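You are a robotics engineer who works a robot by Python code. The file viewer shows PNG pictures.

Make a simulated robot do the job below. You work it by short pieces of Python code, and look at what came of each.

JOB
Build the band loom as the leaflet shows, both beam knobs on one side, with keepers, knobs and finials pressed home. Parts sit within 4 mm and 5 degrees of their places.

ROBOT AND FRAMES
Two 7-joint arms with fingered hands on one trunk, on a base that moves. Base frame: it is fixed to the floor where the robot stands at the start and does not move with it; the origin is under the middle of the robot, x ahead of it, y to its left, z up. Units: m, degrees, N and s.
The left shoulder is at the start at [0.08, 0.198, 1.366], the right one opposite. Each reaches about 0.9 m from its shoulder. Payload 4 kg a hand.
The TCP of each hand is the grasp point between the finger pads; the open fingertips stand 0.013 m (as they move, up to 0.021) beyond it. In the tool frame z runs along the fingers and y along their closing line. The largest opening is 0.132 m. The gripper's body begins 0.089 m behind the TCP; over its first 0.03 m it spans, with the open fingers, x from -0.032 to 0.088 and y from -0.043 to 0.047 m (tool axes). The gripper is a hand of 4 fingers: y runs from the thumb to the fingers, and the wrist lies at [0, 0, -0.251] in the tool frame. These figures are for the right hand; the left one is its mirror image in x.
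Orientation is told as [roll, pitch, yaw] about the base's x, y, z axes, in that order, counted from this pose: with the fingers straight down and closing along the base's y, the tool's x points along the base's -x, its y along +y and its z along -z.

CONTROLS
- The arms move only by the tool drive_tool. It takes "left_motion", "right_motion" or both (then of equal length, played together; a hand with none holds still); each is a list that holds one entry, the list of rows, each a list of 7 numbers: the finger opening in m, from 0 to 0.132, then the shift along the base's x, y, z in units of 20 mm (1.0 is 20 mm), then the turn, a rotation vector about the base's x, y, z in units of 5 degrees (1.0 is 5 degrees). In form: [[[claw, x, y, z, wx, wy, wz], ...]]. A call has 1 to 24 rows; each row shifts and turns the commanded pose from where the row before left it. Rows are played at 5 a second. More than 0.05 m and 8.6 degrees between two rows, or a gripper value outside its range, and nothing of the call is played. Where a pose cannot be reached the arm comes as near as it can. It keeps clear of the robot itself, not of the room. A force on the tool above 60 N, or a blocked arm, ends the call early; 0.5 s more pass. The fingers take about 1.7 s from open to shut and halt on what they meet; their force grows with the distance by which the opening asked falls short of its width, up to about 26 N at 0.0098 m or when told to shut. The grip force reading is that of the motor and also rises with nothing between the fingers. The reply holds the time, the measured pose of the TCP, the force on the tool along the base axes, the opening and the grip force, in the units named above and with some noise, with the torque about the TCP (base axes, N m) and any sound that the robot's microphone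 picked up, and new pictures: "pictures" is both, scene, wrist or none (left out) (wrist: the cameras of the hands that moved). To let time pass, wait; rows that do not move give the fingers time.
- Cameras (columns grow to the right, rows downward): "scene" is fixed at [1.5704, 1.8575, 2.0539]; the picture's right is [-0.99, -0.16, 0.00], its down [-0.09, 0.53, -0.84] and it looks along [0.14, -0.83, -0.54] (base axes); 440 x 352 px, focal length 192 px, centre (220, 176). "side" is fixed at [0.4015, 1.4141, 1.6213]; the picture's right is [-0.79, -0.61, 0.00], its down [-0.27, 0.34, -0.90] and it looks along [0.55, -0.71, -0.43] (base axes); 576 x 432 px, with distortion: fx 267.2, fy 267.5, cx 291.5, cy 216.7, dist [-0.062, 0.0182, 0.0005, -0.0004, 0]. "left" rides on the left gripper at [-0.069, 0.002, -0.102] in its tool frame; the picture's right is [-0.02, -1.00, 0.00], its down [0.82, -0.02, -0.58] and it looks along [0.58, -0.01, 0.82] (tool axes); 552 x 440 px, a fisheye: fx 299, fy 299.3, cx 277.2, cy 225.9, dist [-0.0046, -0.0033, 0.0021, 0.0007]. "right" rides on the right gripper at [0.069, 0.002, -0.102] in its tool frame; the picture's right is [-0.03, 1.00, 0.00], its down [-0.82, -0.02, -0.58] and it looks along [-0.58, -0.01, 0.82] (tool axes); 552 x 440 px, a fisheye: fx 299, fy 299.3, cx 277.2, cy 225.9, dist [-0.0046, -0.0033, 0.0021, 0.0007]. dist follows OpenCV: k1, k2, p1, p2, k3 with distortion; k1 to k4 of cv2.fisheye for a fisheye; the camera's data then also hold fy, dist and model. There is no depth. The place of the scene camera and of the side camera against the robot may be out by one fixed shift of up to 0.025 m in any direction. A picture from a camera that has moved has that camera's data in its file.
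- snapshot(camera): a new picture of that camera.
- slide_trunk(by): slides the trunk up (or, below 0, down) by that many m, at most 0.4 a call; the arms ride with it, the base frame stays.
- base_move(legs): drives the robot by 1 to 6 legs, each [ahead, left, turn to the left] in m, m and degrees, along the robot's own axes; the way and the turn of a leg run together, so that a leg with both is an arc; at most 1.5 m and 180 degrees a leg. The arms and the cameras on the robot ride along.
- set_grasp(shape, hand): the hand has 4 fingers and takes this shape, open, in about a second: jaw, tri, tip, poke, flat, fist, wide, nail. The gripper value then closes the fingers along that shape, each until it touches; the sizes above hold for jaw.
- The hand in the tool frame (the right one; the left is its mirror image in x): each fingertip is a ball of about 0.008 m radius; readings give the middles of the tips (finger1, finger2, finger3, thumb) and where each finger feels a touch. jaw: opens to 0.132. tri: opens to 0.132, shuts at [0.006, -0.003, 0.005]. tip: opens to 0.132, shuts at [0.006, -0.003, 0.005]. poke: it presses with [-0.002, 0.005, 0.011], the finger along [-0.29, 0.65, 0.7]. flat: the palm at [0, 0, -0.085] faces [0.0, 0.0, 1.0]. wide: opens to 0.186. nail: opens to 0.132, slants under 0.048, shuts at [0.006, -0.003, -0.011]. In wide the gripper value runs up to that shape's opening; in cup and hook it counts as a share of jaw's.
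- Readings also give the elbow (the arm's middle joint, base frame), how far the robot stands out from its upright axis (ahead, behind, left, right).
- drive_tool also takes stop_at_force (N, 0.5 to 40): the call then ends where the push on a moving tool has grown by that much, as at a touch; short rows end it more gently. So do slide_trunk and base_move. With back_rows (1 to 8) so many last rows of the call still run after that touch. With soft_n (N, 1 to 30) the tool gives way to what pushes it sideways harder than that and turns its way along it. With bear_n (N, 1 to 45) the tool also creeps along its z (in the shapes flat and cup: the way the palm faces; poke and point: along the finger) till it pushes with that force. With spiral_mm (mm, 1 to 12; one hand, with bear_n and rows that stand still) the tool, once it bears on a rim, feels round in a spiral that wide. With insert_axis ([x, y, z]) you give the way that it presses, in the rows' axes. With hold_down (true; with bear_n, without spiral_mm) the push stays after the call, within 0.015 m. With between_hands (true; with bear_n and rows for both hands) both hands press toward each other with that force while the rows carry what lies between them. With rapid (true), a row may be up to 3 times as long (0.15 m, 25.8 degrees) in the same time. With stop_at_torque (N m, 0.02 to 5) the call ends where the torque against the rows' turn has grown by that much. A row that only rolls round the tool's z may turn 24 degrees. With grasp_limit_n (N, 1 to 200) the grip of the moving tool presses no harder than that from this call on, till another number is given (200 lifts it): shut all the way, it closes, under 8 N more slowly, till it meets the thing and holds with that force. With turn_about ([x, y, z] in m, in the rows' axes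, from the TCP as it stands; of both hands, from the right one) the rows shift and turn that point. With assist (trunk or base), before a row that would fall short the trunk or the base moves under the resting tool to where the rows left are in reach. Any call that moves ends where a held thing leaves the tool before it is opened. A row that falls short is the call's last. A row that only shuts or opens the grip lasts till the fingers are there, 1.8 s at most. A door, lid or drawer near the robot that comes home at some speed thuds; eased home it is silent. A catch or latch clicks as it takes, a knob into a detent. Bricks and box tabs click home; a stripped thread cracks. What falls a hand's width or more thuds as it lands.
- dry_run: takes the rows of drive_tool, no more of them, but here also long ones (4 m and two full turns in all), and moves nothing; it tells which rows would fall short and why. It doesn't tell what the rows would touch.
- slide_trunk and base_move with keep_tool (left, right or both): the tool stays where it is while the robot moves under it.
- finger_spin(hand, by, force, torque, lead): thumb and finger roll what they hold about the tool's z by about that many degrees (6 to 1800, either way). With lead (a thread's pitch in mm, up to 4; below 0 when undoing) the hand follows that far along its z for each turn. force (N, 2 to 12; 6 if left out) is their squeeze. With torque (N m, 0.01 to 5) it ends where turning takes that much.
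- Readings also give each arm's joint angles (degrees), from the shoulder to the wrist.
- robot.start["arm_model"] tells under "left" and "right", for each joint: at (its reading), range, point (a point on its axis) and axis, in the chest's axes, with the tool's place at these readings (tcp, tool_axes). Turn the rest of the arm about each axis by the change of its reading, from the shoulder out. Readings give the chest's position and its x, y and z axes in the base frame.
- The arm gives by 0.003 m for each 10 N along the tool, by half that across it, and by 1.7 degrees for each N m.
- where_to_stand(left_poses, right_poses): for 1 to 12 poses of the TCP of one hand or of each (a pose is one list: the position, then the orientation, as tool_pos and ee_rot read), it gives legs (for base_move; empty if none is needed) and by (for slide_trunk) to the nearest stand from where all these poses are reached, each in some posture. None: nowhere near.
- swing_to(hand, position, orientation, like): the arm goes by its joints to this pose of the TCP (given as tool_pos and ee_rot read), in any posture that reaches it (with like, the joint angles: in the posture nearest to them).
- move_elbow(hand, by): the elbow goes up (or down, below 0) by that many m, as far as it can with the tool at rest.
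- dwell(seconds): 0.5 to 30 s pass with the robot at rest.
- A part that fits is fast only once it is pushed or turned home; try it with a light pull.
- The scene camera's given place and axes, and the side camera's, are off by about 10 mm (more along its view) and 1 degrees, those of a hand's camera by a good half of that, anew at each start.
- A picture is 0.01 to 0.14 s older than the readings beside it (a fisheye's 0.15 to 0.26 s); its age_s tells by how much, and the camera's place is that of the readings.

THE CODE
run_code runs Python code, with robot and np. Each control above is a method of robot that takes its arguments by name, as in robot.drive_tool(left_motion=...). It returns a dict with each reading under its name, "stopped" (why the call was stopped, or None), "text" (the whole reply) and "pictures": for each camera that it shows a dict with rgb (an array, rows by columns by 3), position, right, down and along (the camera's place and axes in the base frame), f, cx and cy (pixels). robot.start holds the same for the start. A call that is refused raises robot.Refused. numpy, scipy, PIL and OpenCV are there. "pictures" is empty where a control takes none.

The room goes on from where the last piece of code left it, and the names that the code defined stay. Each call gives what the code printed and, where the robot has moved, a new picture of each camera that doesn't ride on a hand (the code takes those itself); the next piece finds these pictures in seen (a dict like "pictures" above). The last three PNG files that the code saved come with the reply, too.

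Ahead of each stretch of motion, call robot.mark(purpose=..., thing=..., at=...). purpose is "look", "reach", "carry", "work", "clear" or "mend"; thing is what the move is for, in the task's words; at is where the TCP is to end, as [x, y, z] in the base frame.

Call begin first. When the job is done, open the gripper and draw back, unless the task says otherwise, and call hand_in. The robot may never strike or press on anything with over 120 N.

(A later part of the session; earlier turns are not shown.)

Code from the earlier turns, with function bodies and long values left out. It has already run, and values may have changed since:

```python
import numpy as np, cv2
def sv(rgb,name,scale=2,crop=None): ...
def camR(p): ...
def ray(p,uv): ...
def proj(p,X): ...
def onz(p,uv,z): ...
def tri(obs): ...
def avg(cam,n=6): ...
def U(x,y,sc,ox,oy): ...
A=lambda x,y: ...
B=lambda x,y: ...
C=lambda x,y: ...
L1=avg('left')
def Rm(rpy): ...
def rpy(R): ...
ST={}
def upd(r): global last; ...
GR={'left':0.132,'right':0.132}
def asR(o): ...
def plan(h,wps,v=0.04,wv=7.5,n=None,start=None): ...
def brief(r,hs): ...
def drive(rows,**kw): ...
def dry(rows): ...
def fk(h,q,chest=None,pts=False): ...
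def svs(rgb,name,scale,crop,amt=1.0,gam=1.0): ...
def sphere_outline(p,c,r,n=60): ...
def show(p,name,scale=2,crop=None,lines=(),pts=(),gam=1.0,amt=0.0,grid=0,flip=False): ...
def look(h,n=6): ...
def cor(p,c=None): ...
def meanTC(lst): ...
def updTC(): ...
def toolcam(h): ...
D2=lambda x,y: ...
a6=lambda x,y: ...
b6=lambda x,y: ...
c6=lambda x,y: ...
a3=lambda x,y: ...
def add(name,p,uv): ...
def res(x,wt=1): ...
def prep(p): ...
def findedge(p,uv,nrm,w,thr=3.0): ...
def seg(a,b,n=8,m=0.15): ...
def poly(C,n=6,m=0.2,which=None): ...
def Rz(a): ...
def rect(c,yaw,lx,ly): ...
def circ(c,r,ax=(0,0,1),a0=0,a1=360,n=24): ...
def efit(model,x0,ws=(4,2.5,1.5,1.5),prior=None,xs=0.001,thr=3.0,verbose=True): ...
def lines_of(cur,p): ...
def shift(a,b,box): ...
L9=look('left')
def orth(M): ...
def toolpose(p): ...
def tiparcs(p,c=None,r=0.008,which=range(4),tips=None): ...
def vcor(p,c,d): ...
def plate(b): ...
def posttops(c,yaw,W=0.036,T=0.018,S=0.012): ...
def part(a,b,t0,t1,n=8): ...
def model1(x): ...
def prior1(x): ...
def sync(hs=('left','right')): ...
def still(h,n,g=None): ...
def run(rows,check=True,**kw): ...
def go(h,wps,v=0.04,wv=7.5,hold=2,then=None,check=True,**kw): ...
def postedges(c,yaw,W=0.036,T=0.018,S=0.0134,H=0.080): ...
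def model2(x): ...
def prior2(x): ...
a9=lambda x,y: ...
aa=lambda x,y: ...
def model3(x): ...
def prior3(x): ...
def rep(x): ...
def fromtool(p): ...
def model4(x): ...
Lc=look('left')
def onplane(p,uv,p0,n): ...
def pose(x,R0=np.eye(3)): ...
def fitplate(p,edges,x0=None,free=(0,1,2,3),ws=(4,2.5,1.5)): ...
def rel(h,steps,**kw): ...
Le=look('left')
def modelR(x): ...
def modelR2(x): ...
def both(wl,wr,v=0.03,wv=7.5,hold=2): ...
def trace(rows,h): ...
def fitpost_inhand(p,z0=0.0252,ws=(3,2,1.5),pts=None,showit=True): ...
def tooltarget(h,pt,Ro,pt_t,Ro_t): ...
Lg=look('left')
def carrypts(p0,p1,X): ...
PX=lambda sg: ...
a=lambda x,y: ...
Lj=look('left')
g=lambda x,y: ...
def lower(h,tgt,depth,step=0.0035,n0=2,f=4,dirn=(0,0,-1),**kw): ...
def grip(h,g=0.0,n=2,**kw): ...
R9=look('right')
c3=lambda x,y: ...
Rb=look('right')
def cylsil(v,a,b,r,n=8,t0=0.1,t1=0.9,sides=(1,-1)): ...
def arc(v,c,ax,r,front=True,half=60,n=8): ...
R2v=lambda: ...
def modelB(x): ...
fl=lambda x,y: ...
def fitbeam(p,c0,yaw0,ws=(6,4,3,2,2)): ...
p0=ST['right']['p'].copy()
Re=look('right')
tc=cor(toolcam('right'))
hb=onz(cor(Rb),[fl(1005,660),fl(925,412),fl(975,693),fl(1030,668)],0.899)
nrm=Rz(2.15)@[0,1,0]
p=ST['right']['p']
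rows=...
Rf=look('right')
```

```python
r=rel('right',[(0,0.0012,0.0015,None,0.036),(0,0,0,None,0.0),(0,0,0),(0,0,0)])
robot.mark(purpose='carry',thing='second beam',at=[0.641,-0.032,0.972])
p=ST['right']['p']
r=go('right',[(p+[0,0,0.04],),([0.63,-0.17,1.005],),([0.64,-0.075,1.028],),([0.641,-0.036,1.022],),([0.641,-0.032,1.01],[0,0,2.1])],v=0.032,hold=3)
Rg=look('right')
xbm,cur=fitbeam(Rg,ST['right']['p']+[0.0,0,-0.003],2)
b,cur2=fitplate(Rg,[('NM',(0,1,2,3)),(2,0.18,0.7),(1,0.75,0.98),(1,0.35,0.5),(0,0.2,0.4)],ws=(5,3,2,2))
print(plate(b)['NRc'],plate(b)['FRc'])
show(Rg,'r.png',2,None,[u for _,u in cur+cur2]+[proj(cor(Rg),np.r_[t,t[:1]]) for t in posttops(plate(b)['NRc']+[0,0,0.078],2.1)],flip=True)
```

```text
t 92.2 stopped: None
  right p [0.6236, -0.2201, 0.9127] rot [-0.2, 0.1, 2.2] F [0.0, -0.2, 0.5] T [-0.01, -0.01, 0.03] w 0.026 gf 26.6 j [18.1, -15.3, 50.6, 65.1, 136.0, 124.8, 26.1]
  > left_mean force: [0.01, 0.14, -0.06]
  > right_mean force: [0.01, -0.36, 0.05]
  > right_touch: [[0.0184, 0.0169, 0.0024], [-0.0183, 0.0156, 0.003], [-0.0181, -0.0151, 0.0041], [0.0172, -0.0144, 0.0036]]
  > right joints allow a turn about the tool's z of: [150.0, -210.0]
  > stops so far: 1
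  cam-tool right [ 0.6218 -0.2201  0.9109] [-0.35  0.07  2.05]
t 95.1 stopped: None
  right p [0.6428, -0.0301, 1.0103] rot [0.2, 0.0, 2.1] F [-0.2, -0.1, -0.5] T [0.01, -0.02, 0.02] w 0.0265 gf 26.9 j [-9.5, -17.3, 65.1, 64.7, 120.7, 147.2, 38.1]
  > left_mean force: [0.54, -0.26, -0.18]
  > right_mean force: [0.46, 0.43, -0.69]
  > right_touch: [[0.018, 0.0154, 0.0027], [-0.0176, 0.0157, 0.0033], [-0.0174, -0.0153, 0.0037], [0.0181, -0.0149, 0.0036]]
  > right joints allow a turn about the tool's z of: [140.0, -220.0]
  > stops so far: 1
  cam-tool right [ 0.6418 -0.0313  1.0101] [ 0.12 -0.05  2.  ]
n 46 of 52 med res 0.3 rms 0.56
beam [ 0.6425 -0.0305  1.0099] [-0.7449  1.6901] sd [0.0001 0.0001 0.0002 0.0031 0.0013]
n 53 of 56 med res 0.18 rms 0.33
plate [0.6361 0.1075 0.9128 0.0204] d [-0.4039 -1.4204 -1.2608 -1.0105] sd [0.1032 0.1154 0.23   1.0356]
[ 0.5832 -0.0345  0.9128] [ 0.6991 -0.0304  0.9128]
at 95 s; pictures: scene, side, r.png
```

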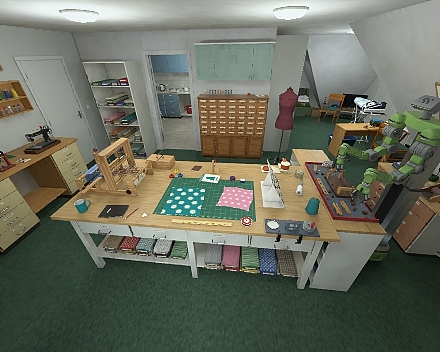

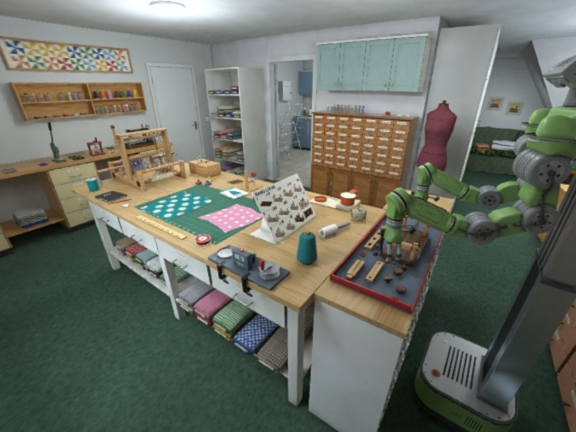

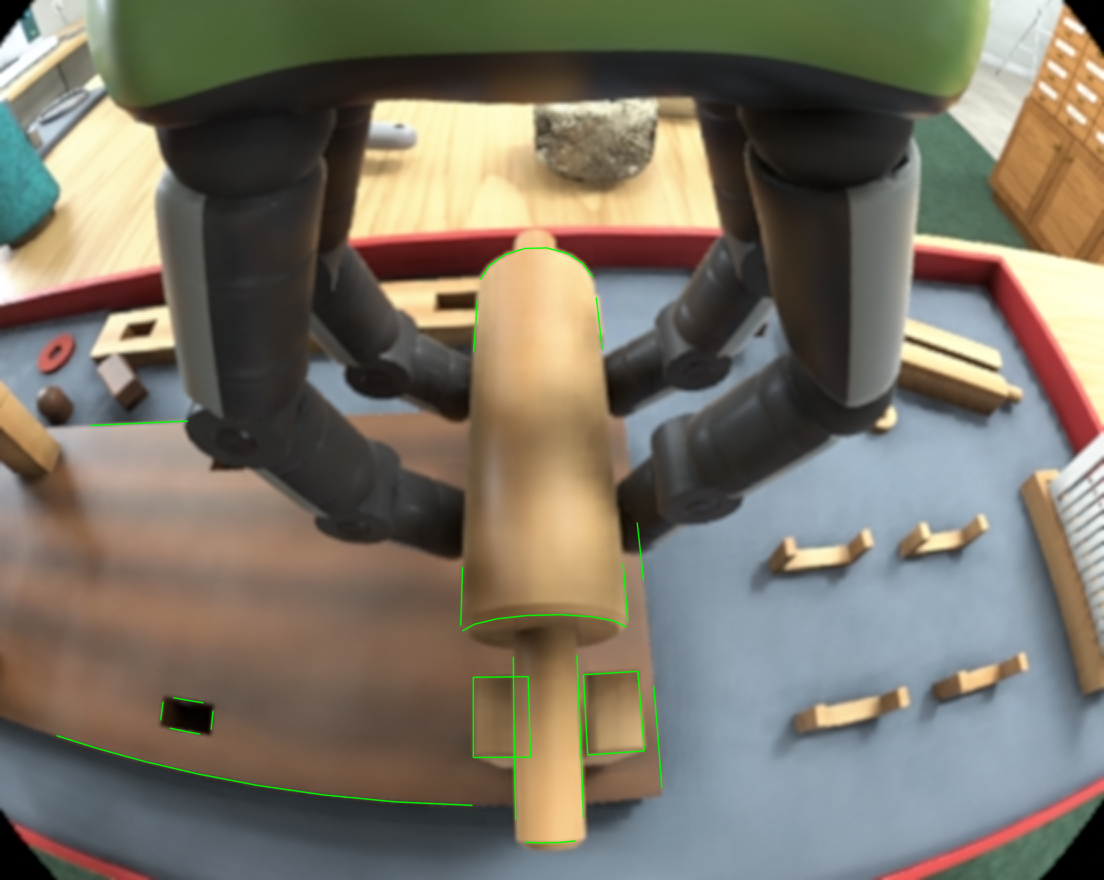

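```python
p0=ST['right']['p'].copy()
r=lower('right',(p0+[-0.0013,-0.0019,-0.003],Rz(0.4)@ST['right']['R']),0.039,step=0.004,f=4)
print(ST['right']['p']-p0)
Rh=look('right');show(Rh,'r.png',flip=True)
Lk=look('left')
# keepers C and D from the picture over the first beam
show(Rb,'a.png',10,(205,255,355,350),amt=1.0,flip=True)
```

```text
t 97.8 stopped: None
  right p [0.6408, -0.0336, 0.9701] rot [0.2, 0.1, 2.6] F [-0.7, -0.6, 2.4] T [0.03, 0.07, 0.02] w 0.0262 gf 26.5 j [-9.3, -15.4, 55.9, 67.9, 127.1, 139.0, 43.7]
  > right_touch: [[0.0181, 0.0151, 0.0032], [-0.0175, 0.0161, 0.0025], [-0.018, -0.0153, 0.0044], [0.0178, -0.0144, 0.0044]]
  > right joints allow a turn about the tool's z of: [150.0, -230.0]
  > stops so far: 1
  cam-tool right [ 0.6392 -0.0337  0.9699] [0.22 0.1  2.57]
[-0.0026 -0.0024 -0.0402]
at 98 s; pictures: scene, side, r.png, a.png
```

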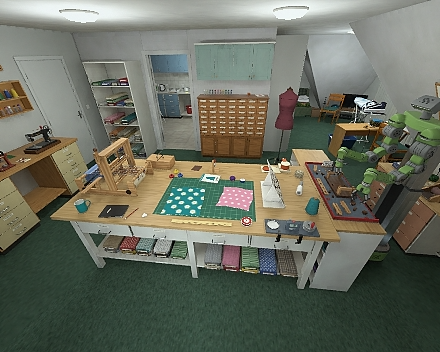

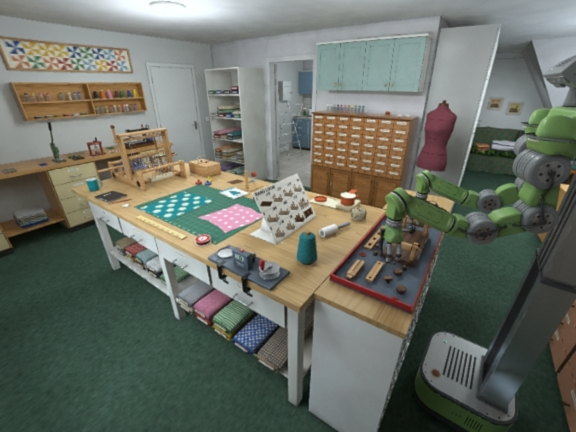

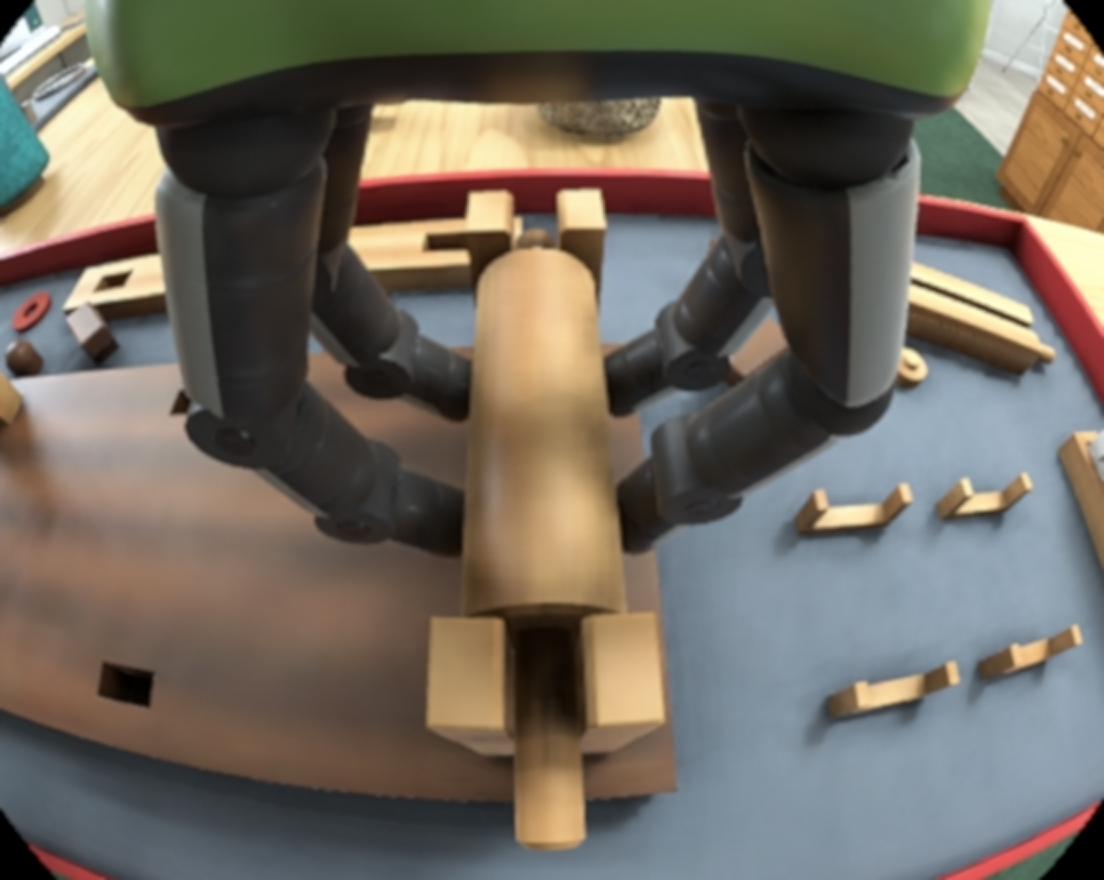

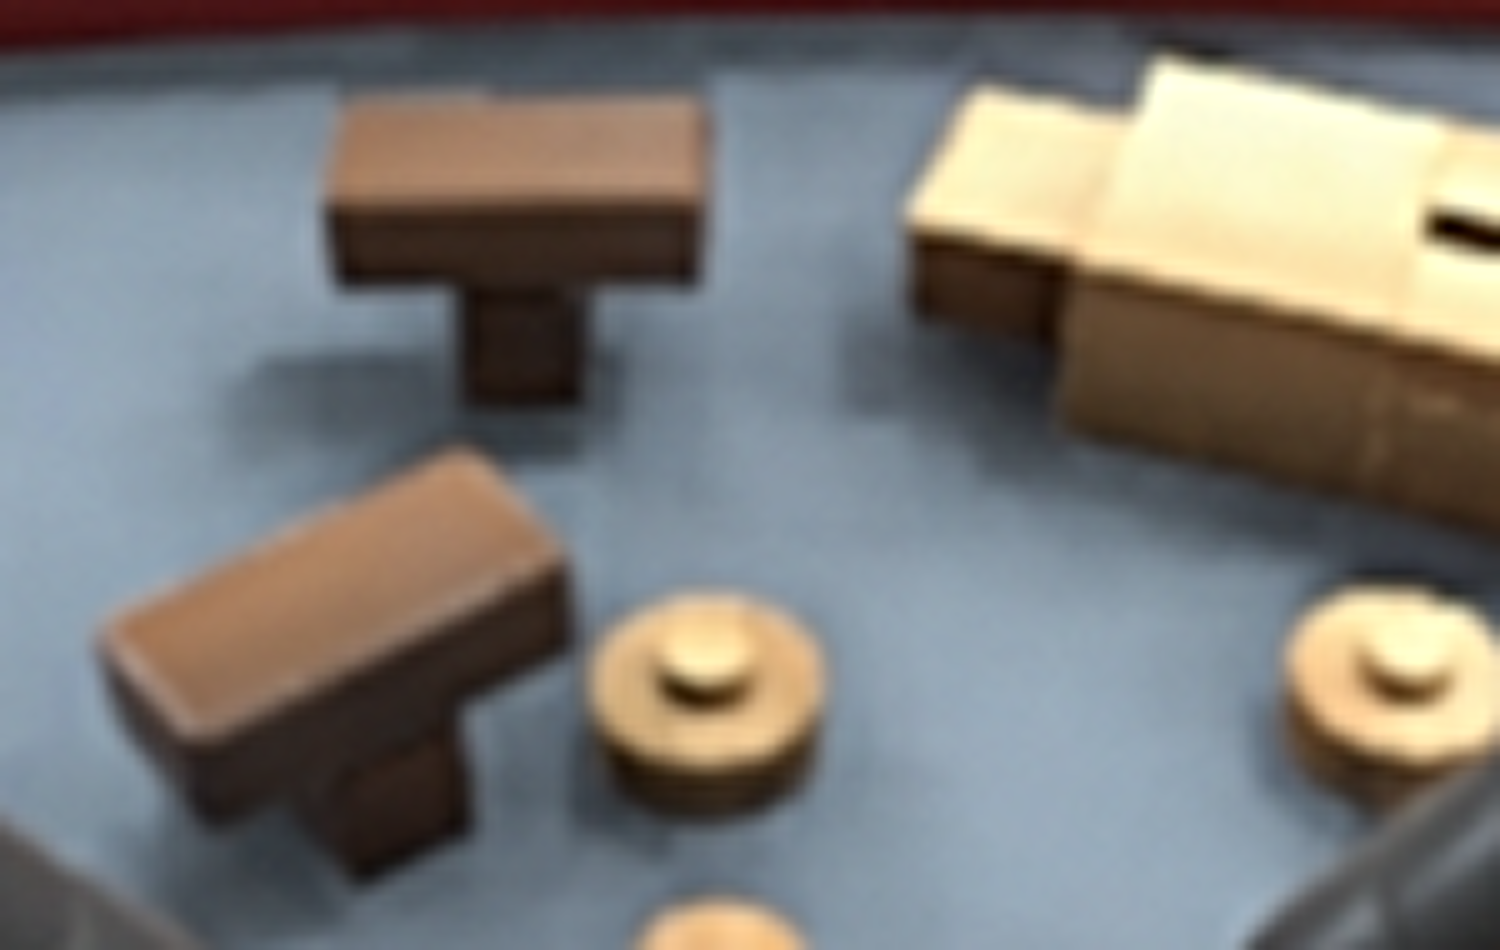

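```python
def boxedges(lo,hi):
    """12 edges with their two face normals"""
    lo=np.array(lo,float);hi=np.array(hi,float);E=[]
    for a in range(3):
        i,j=[k for k in range(3) if k!=a]
        for si in(0,1):
            for sj in(0,1):
                p=lo.copy();p[i]=(lo,hi)[si][i];p[j]=(lo,hi)[sj][j];q=p.copy();q[a]=hi[a]
                n1=np.zeros(3);n1[i]=2*si-1;n2=np.zeros(3);n2[j]=2*sj-1;E.append((p,q,n1,n2))
    return E
def silh(cam_local,lo,hi,inner=False):
    out=[]
    for k,(p,q,n1,n2) in enumerate(boxedges(lo,hi)):
        d=cam_local-(p+q)/2; d/=np.linalg.norm(d); a,b=n1@d,n2@d
        if a*b<0 and min(abs(a),abs(b))>0.03 or (inner and a>0 and b>0): out.append(k)
    return out
def fitkeeper(views,c0,yaw0,dims=(0.036,0.018,0.010),freedims=False,fixz=False,ws=(5,3,2,1.5),skip=None):
    """c0: middle of the top; local y = long axis; yaw0 = turn of that frame"""
    sel=[]
    for p in views:
        cl=Rz(yaw0).T@(cor(p)['position']-np.array(c0)); sel.append(silh(cl,[-dims[1]/2,-dims[0]/2,-dims[2]],[dims[1]/2,dims[0]/2,0]))
    def m(x):
        L,T,H=x[4:7] if freedims else dims; c=np.r_[x[:2],c0[2] if fixz else x[2]]; Rr=Rz(x[3]*100); E=boxedges([-T/2,-L/2,-H],[T/2,L/2,0]); out=[]
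        for p,ks in zip(views,sel):
            v=cor(p)
            for k in ks:
                a,b=E[k][:2]
                if a[2]<0 and b[2]<0 and a[1]!=b[1]: ls=[part(a,b,0.06,0.25,3),part(a,b,0.75,0.94,3)]
                elif a[2]!=b[2]: ls=[part(a,b,0.3,0.7,2)]
                else: ls=[seg(a,b,6,0.15)]
                out+=[(p,proj(v,l@Rr.T+c)) for l in ls]
        return out
    x=efit(m,np.r_[c0,yaw0/100,dims] if freedims else np.r_[c0,yaw0/100],ws=ws)
    if fixz: x[2]=c0[2]
    print('keeper',x[:3],'yaw',x[3]*100,x[4:],'sd',efit.sd*1000); return x,m(x)
xa,cur=fitkeeper([Lj,Lk],[0.618,0.453,0.911],-51,freedims=True)
show(Lj,'b.png',6,(230,80,320,200),lines_of(cur,Lj))
xc,cur=fitkeeper([Rb,R9],[0.723,-0.116,0.911],38,freedims=True)
xd,cur2=fitkeeper([Rb,R9],[0.788,-0.127,0.911],2,freedims=True)
show(Rb,'a.png',10,(205,255,355,350),lines_of(cur+cur2,Rb),amt=1.0,flip=True)
f10=lambda x,y:np.array([355-1,350-1])-U(x,y,10,0,0)
n=Rz(xd[3]*100)@[1,0,0]
print(onplane(cor(Rb),[f10(326,205),f10(712,200),f10(335,288),f10(700,285),f10(460,290),f10(590,290),f10(463,404),f10(582,404)],xd[:3]-0.009*n,n))
print(onz(cor(Rb),[f10(706,680),f10(590,680),f10(825,680)],0.895))
```

```text
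n 56 of 56 med res 0.25 rms 0.36
keeper [0.6205 0.4535 0.9022] yaw -51.08532051296735 [ 0.0367  0.0177 -0.0011] sd [0.4453 0.3539 1.7683 5.0573 1.0011 0.2629 3.6077]
n 55 of 56 med res 0.3 rms 0.69
keeper [ 0.727  -0.1169  0.9081] yaw 37.160019964828415 [0.0366 0.0173 0.0106] sd [0.5267 0.1409 0.7818 7.2409 0.4622 0.4753 0.6927]
n 41 of 48 med res 0.23 rms 0.46
keeper [ 0.7893 -0.1275  0.909 ] yaw -1.059186634764179 [0.0357 0.0157 0.0118] sd [ 1.0257  0.2524  0.8503 12.1438  0.5099  1.8988  1.6381]
[[ 0.7806 -0.1097  0.9078]
 [ 0.7799 -0.1459  0.9082]
 [ 0.7806 -0.1095  0.8979]
 [ 0.7799 -0.1446  0.8981]
 [ 0.7804 -0.1216  0.8974]
 [ 0.7801 -0.1341  0.8974]
 [ 0.7804 -0.1208  0.8831]
 [ 0.7802 -0.1327  0.8831]]
[[ 0.729  -0.1464  0.895 ]
 [ 0.729  -0.1367  0.895 ]
 [ 0.7291 -0.1564  0.895 ]]
at 98 s; pictures: b.png, a.png
```

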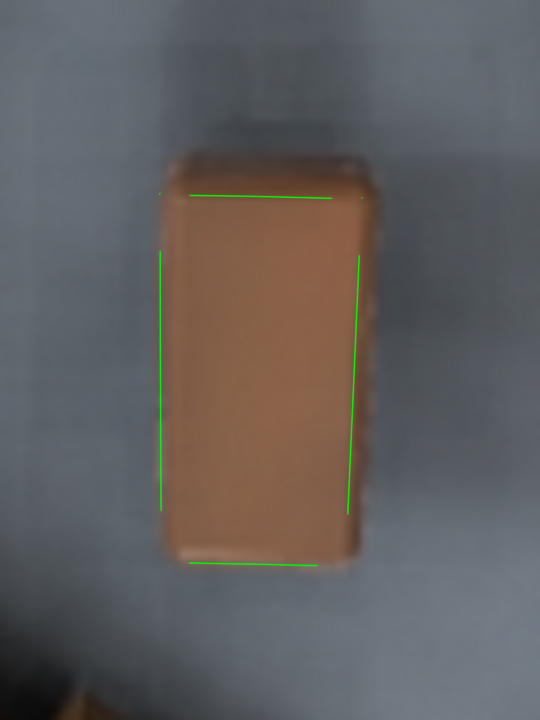

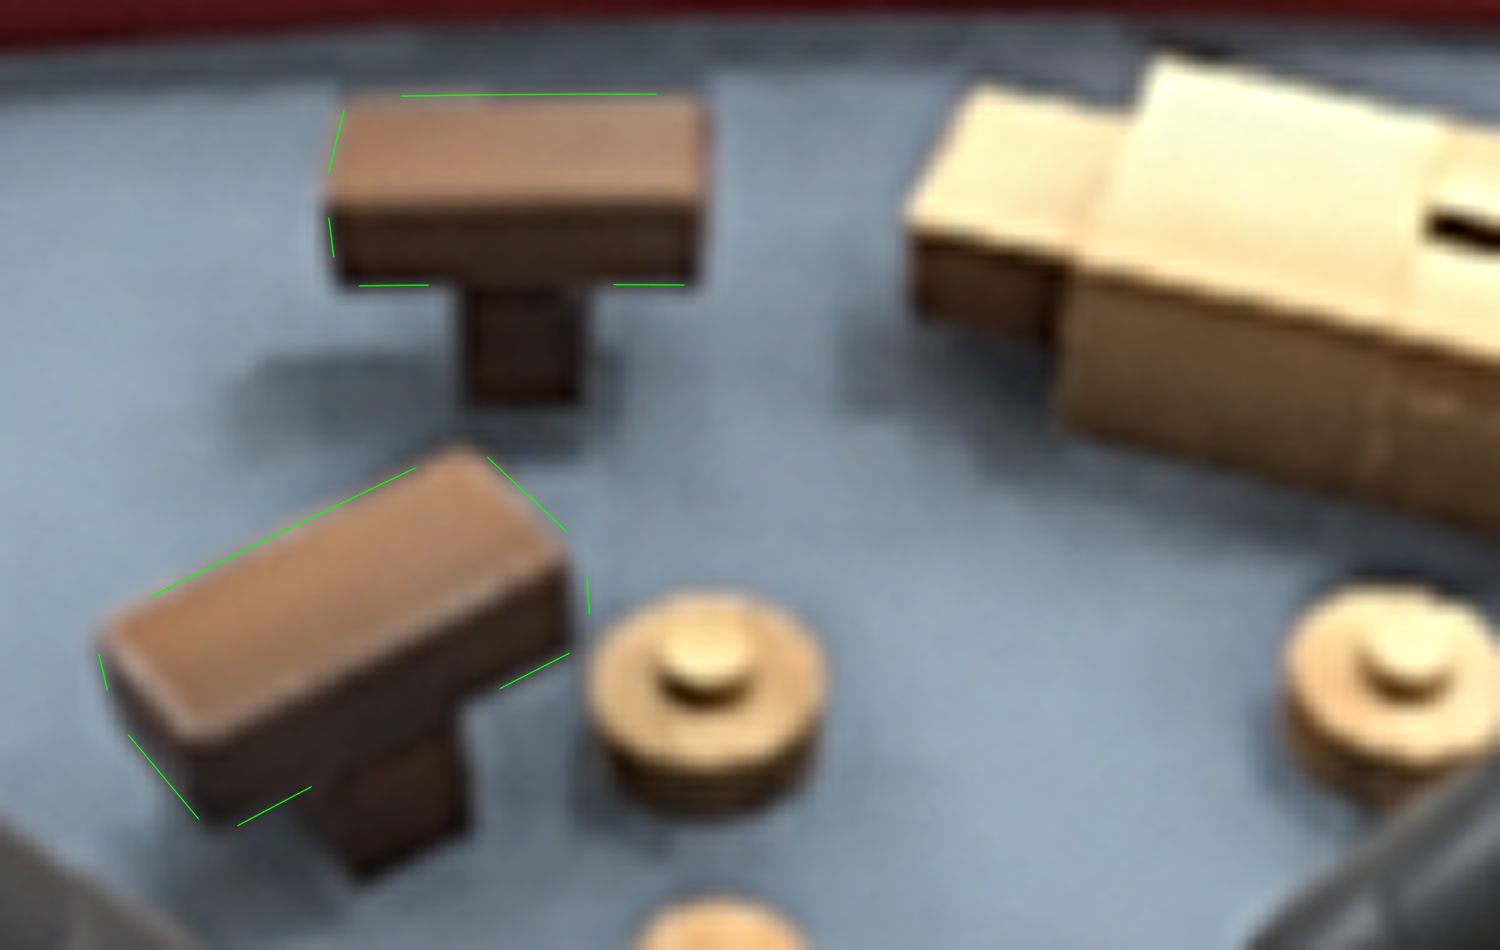

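```python
xa,cur=fitkeeper([Lj],[0.6185,0.452,0.9085],-51,fixz=True,ws=(4,3,2,1.5))
xa2,cur2=fitkeeper([Lk],[0.6185,0.452,0.9085],-51,fixz=True,ws=(4,3,2,1.5))
show(Lj,'a.png',6,(230,80,320,200),lines_of(cur,Lj))
pp=onz(cor(Lc),[D2(388,152),D2(424,183),D2(357,263),D2(323,236)],0.9085);print(pp,pp.mean(0))
xbk,cur=fitkeeper([L9,Lc],pp.mean(0),-38,fixz=True)
show(Lc,'b.png',6,(100,50,260,180),lines_of(cur,Lc))
print('rack',onz(cor(Lc),[D2(322,326),D2(240,329),D2(302,0)],0.908))
```

```text
n 27 of 28 med res 0.35 rms 0.71
keeper [0.6178 0.4521 0.9085] yaw -50.73130404981365 [] sd [0.1465 0.133  0.     5.213 ]
n 23 of 28 med res 0.31 rms 0.61
keeper [0.621  0.4536 0.9085] yaw -50.322496456985846 [] sd [0.1913 0.1943 0.     7.53  ]
[[0.7444 0.2001 0.9085]
 [0.7329 0.2106 0.9085]
 [0.7568 0.2375 0.9085]
 [0.7683 0.2276 0.9085]] [0.7506 0.2189 0.9085]
n 37 of 48 med res 0.63 rms 0.8
keeper [0.7516 0.219  0.9085] yaw -41.42089543747354 [] sd [0.1837 0.162  0.     7.7512]
rack [[0.7725 0.2611 0.908 ]
 [0.8069 0.2618 0.908 ]
 [0.7726 0.1472 0.908 ]]
at 98 s; pictures: a.png, b.png
```

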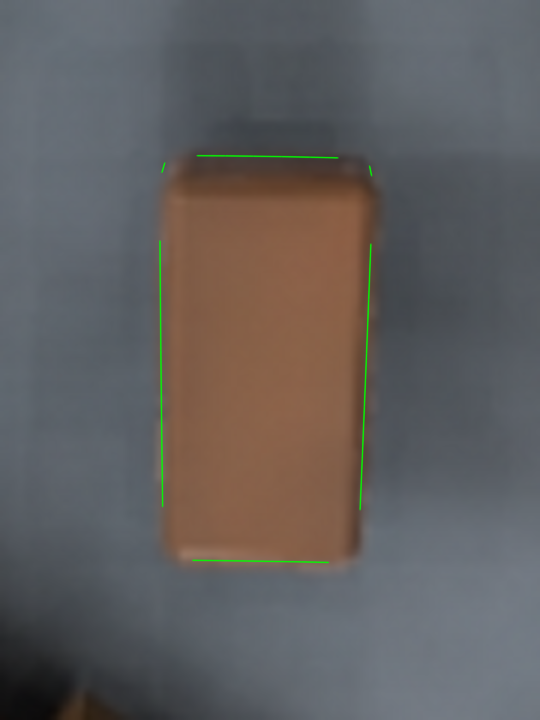

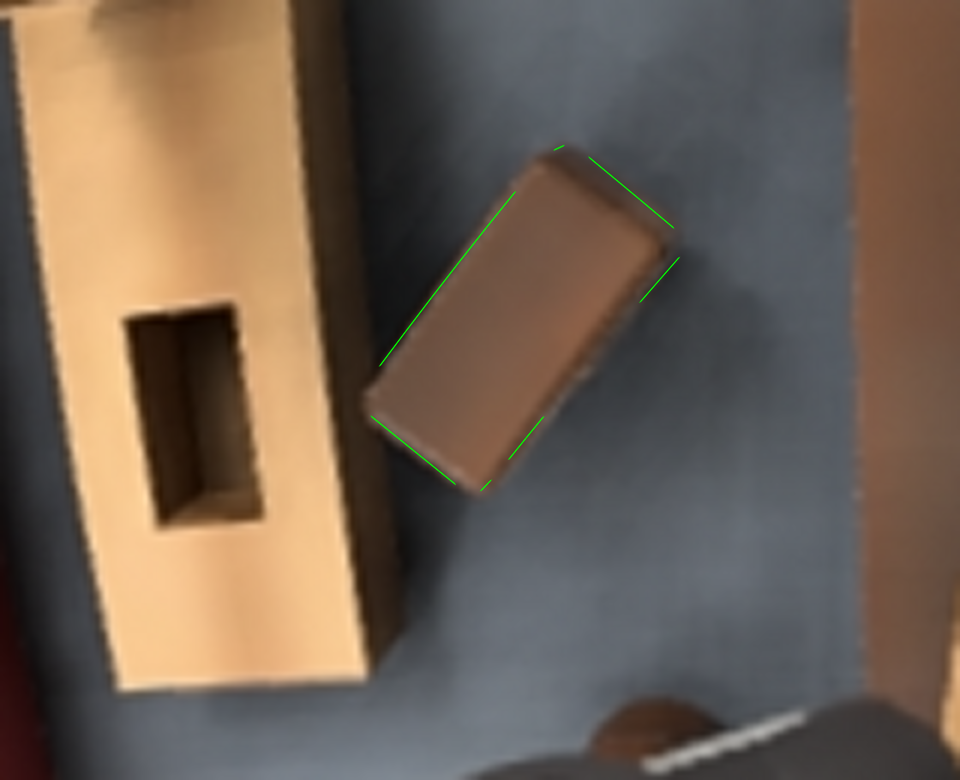

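```python
tc=cor(toolcam('left'))
for nm,p,uvs in [('L1',L1,[(178,392),(136,503),(938,407)]),('L9',L9,[(286,378),(167,492),(805,397)]),('Le',Le,[(319,375),(192,484),(771,393)]),('Lc',Lc,[(381,370),(243,475),(703,388)])]:
    for xx in(-0.026,-0.028):
        print(nm,p['tips'][[0,3]].tolist(),onplane(tc,[D2(*u) for u in uvs],[xx,0,0],np.array([1.,0,0])).round(4).tolist())
print('far caps',onplane(tc,[D2(410,527),D2(702,533)],[0.009,0,0],np.array([1.,0,0])))
print('rack',*tri([(cor(Lc),D2(322,326)),(cor(L9),U(426,1052,6,230,0))]),*tri([(cor(Lc),D2(322,326)),(cor(Le),D2(589,518))]),*tri([(cor(Lc),D2(322,326)),(cor(Lg),D2(73,283))]))
```

```text
L1 [[-0.0179, 0.074, 0.0048], [-0.0179, -0.074, 0.0047]] [[-0.026, 0.0702, -0.0158], [-0.026, 0.0596, -0.0467], [-0.026, -0.0709, -0.0159]]
L1 [[-0.0179, 0.074, 0.0048], [-0.0179, -0.074, 0.0047]] [[-0.028, 0.0673, -0.0193], [-0.028, 0.0572, -0.049], [-0.028, -0.0678, -0.0194]]
L9 [[-0.0177, 0.0345, 0.0047], [-0.0185, -0.0362, 0.0048]] [[-0.026, 0.0486, -0.0115], [-0.026, 0.0554, -0.044], [-0.026, -0.0419, -0.0151]]
L9 [[-0.0177, 0.0345, 0.0047], [-0.0185, -0.0362, 0.0048]] [[-0.028, 0.0466, -0.0152], [-0.028, 0.0531, -0.0463], [-0.028, -0.04, -0.0186]]
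Le [[-0.0175, 0.0273, 0.0052], [-0.0186, -0.0282, 0.0053]] [[-0.026, 0.0424, -0.0106], [-0.026, 0.0519, -0.0419], [-0.026, -0.0357, -0.0142]]
Le [[-0.0175, 0.0273, 0.0052], [-0.0186, -0.0282, 0.0053]] [[-0.028, 0.0407, -0.0144], [-0.028, 0.0498, -0.0444], [-0.028, -0.0341, -0.0178]]
Lc [[-0.0182, 0.0151, 0.0046], [-0.0196, -0.0129, 0.0037]] [[-0.026, 0.0312, -0.009], [-0.026, 0.0443, -0.0395], [-0.026, -0.0237, -0.0135]]
Lc [[-0.0182, 0.0151, 0.0046], [-0.0196, -0.0129, 0.0037]] [[-0.028, 0.03, -0.0129], [-0.028, 0.0425, -0.042], [-0.028, -0.0226, -0.0171]]
far caps [[ 0.009   0.0298 -0.0107]
 [ 0.009  -0.03   -0.0111]]
rack [0.7741 0.2622 0.904 ] [array([ 0. , -0.7]), array([-0.1,  0.7])] [0.7746 0.2633 0.9025] [array([ 0.2, -0.3]), array([-0.2,  0.3])] [0.7744 0.2631 0.9035] [array([-0.,  0.]), array([0., 0.])]
at 98 s; pictures: none, as the robot has not moved
```

```python
robot.mark(purpose='reach',thing='first keeper',at=[0.6324,0.4637,0.909])
r=run({'right':still('right',1,0.048)},check=False)
p=ST['right']['p']
wr=[(p+[0,-0.002,0.028],),(p+[0.008,-0.03,0.046],[0,0,6]),([0.69,-0.115,1.005],[0,0,28]),([0.7126,-0.1278,0.965],[0,0,37]),([0.7126,-0.1278,0.94],[0,0,37])]
wl=[([0.6324,0.4637,0.94],[0,0,-140.7],0.033),([0.6324,0.4637,0.9095],[0,0,-140.7],0.032)]
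r=run(both(wl,wr,v=0.028,hold=3))
Ll=look('left');Ri=look('right')
xa,cur=fitkeeper([Ll],[0.6185,0.4523,0.9085],-50.7,ws=(6,4,3,2,1.5))
print('pair',ST['left']['p']+ST['left']['R']@[-0.018,0,0.0047])
show(Ll,'l.png',2,None,lines_of(cur,Ll));show(Ri,'r.png',flip=True)
```

```text
t 99.2 stopped: None
  right p [0.6413, -0.0332, 0.9678] rot [0.2, 0.1, 2.6] F [0.0, 0.5, 0.0] T [0.02, -0.04, 0.02] w 0.0484 gf 0.1 j [-9.2, -15.4, 55.7, 68.0, 127.2, 138.7, 43.8]
  > left_mean force: [0.01, 0.2, 0.0]
  > right_mean force: [-0.33, 0.17, 1.22]
  > right joints allow a turn about the tool's z of: [150.0, -230.0]
  > stops so far: 1
  cam-tool right [ 0.6394 -0.0332  0.9679] [0.24 0.02 2.47]
t 101.9 stopped: None
  left p [0.6315, 0.4617, 0.9065] rot [0.0, 0.0, -140.8] F [0.2, 0.0, -0.2] T [0.01, -0.01, 0.01] w 0.0307 gf 0.1 j [23.5, -9.1, 47.4, 61.5, 43.0, -123.7, -31.4]
  right p [0.7142, -0.1278, 0.9408] rot [0.1, -0.1, 37.0] F [-0.4, 0.2, -0.7] T [0.0, -0.01, 0.02] w 0.0486 gf 0.0 j [3.9, 0.1, 51.4, 48.8, 136.5, 124.7, 5.5]
  > left_mean force: [0.01, 0.01, -0.11]
  > right_mean force: [-0.02, -0.41, -0.26]
  > left joints allow a turn about the tool's z of: [140.0, -210.0]
  > right joints allow a turn about the tool's z of: [170.0, -190.0]
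  > stops so far: 1
  cam-tool left [0.6308 0.4631 0.9077] [   0.08    0.14 -140.89]
  cam-tool right [ 0.7125 -0.1278  0.9405] [ 0.09 -0.1  37.02]
n 22 of 28 med res 0.2 rms 0.99
keeper [0.6181 0.4519 0.9106] yaw -50.497128825789375 [] sd [0.1659 0.1557 0.3712 6.0229]
pair [0.6168 0.4517 0.9029]
at 102 s; pictures: scene, side, l.png, r.png
```

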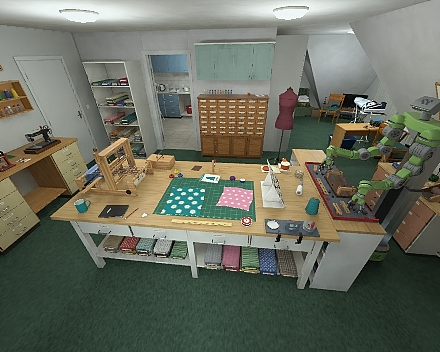

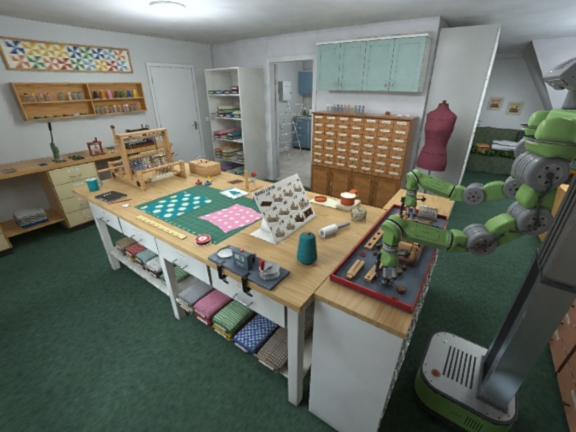

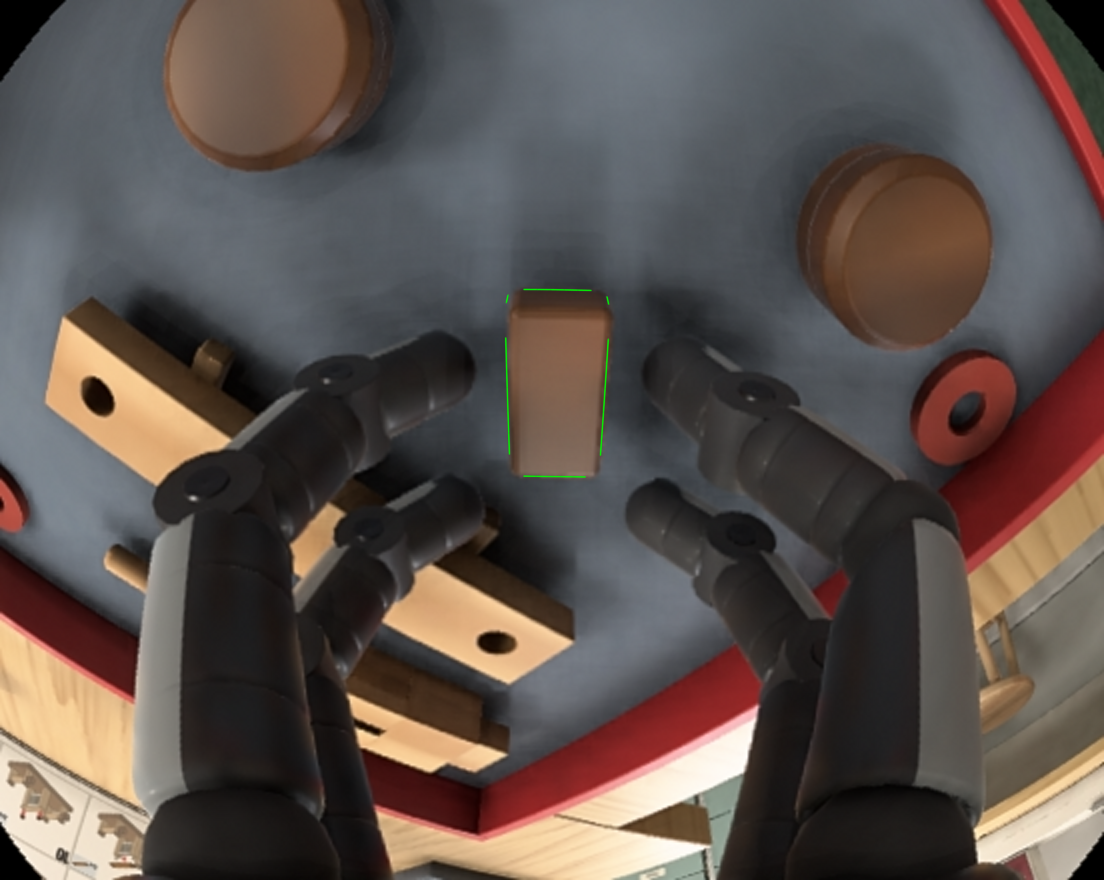

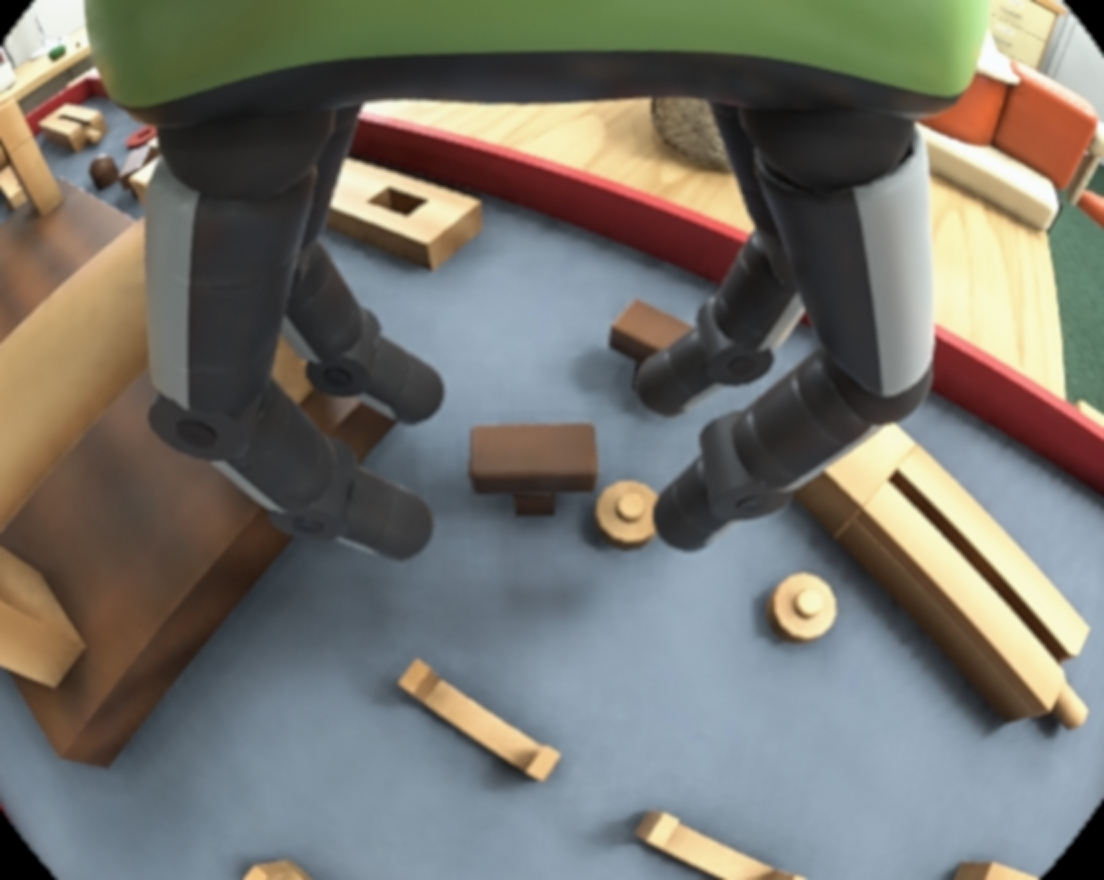

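```python
r=rel('left',[(0.0012,0.0003,0.0022,None,0.025),(0,0,0,None,0.0),(0,0,0),(0,0,0)]);print(r['left_fingertips'])
Lm=look('left')
robot.mark(purpose='carry',thing='first keeper',at=[0.5728,0.2642,0.992])
p=ST['left']['p']
r=go('left',[(p+[0,0,0.035],),([0.625,0.40,1.005],[0,0,-122]),([0.595,0.31,1.032],[0,0,-96]),([0.5728,0.2642,1.023],[0,0,-87.9])],v=0.03,hold=3)
Ln=look('left');show(Ln,'l.png');show(Ln,'a.png',8,(215,100,345,280),amt=0.6)
```

```text
t 103.8 stopped: None
  left p [0.6346, 0.4631, 0.9092] rot [0.0, 0.0, -140.8] F [-1.4, -0.4, -0.5] T [-0.01, 0.02, -0.01] w 0.0092 gf 26.0 j [23.4, -8.8, 47.6, 61.1, 43.2, -124.0, -31.2]
  > left_mean force: [-0.19, -0.09, 0.21]
  > left_touch: [[-0.0178, 0.0096, 0.0048], -, -, [-0.0194, -0.0091, 0.0034]]
  > right_mean force: [-0.05, -0.19, 0.21]
  > left joints allow a turn about the tool's z of: [150.0, -210.0]
  > stops so far: 1
  cam-tool left [0.6339 0.4642 0.9108] [   0.      0.11 -140.84]
[[-0.0177, 0.015, 0.0041], [0.0186, 0.0039, 0.0041], [0.0179, -0.0056, 0.0035], [-0.0191, -0.0111, 0.004]]
t 106.9 stopped: None
  left p [0.5729, 0.2613, 1.0231] rot [0.2, 0.0, -87.9] F [0.2, 0.0, -0.2] T [0.0, 0.01, -0.01] w 0.0091 gf 25.9 j [-6.4, -45.1, 89.2, 67.8, 58.1, -145.5, 66.6]
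  > left_mean force: [-0.15, -0.2, -0.09]
  > left_touch: [[-0.0181, 0.0086, 0.0026], -, -, [-0.019, -0.0098, 0.0035]]
  > right_mean force: [0.33, 0.1, -0.65]
  > left joints allow a turn about the tool's z of: [250.0, -110.0]
  > stops so far: 1
  cam-tool left [0.5724 0.2619 1.0239] [  0.11  -0.04 -87.91]
at 107 s; pictures: scene, side, l.png, a.png
```

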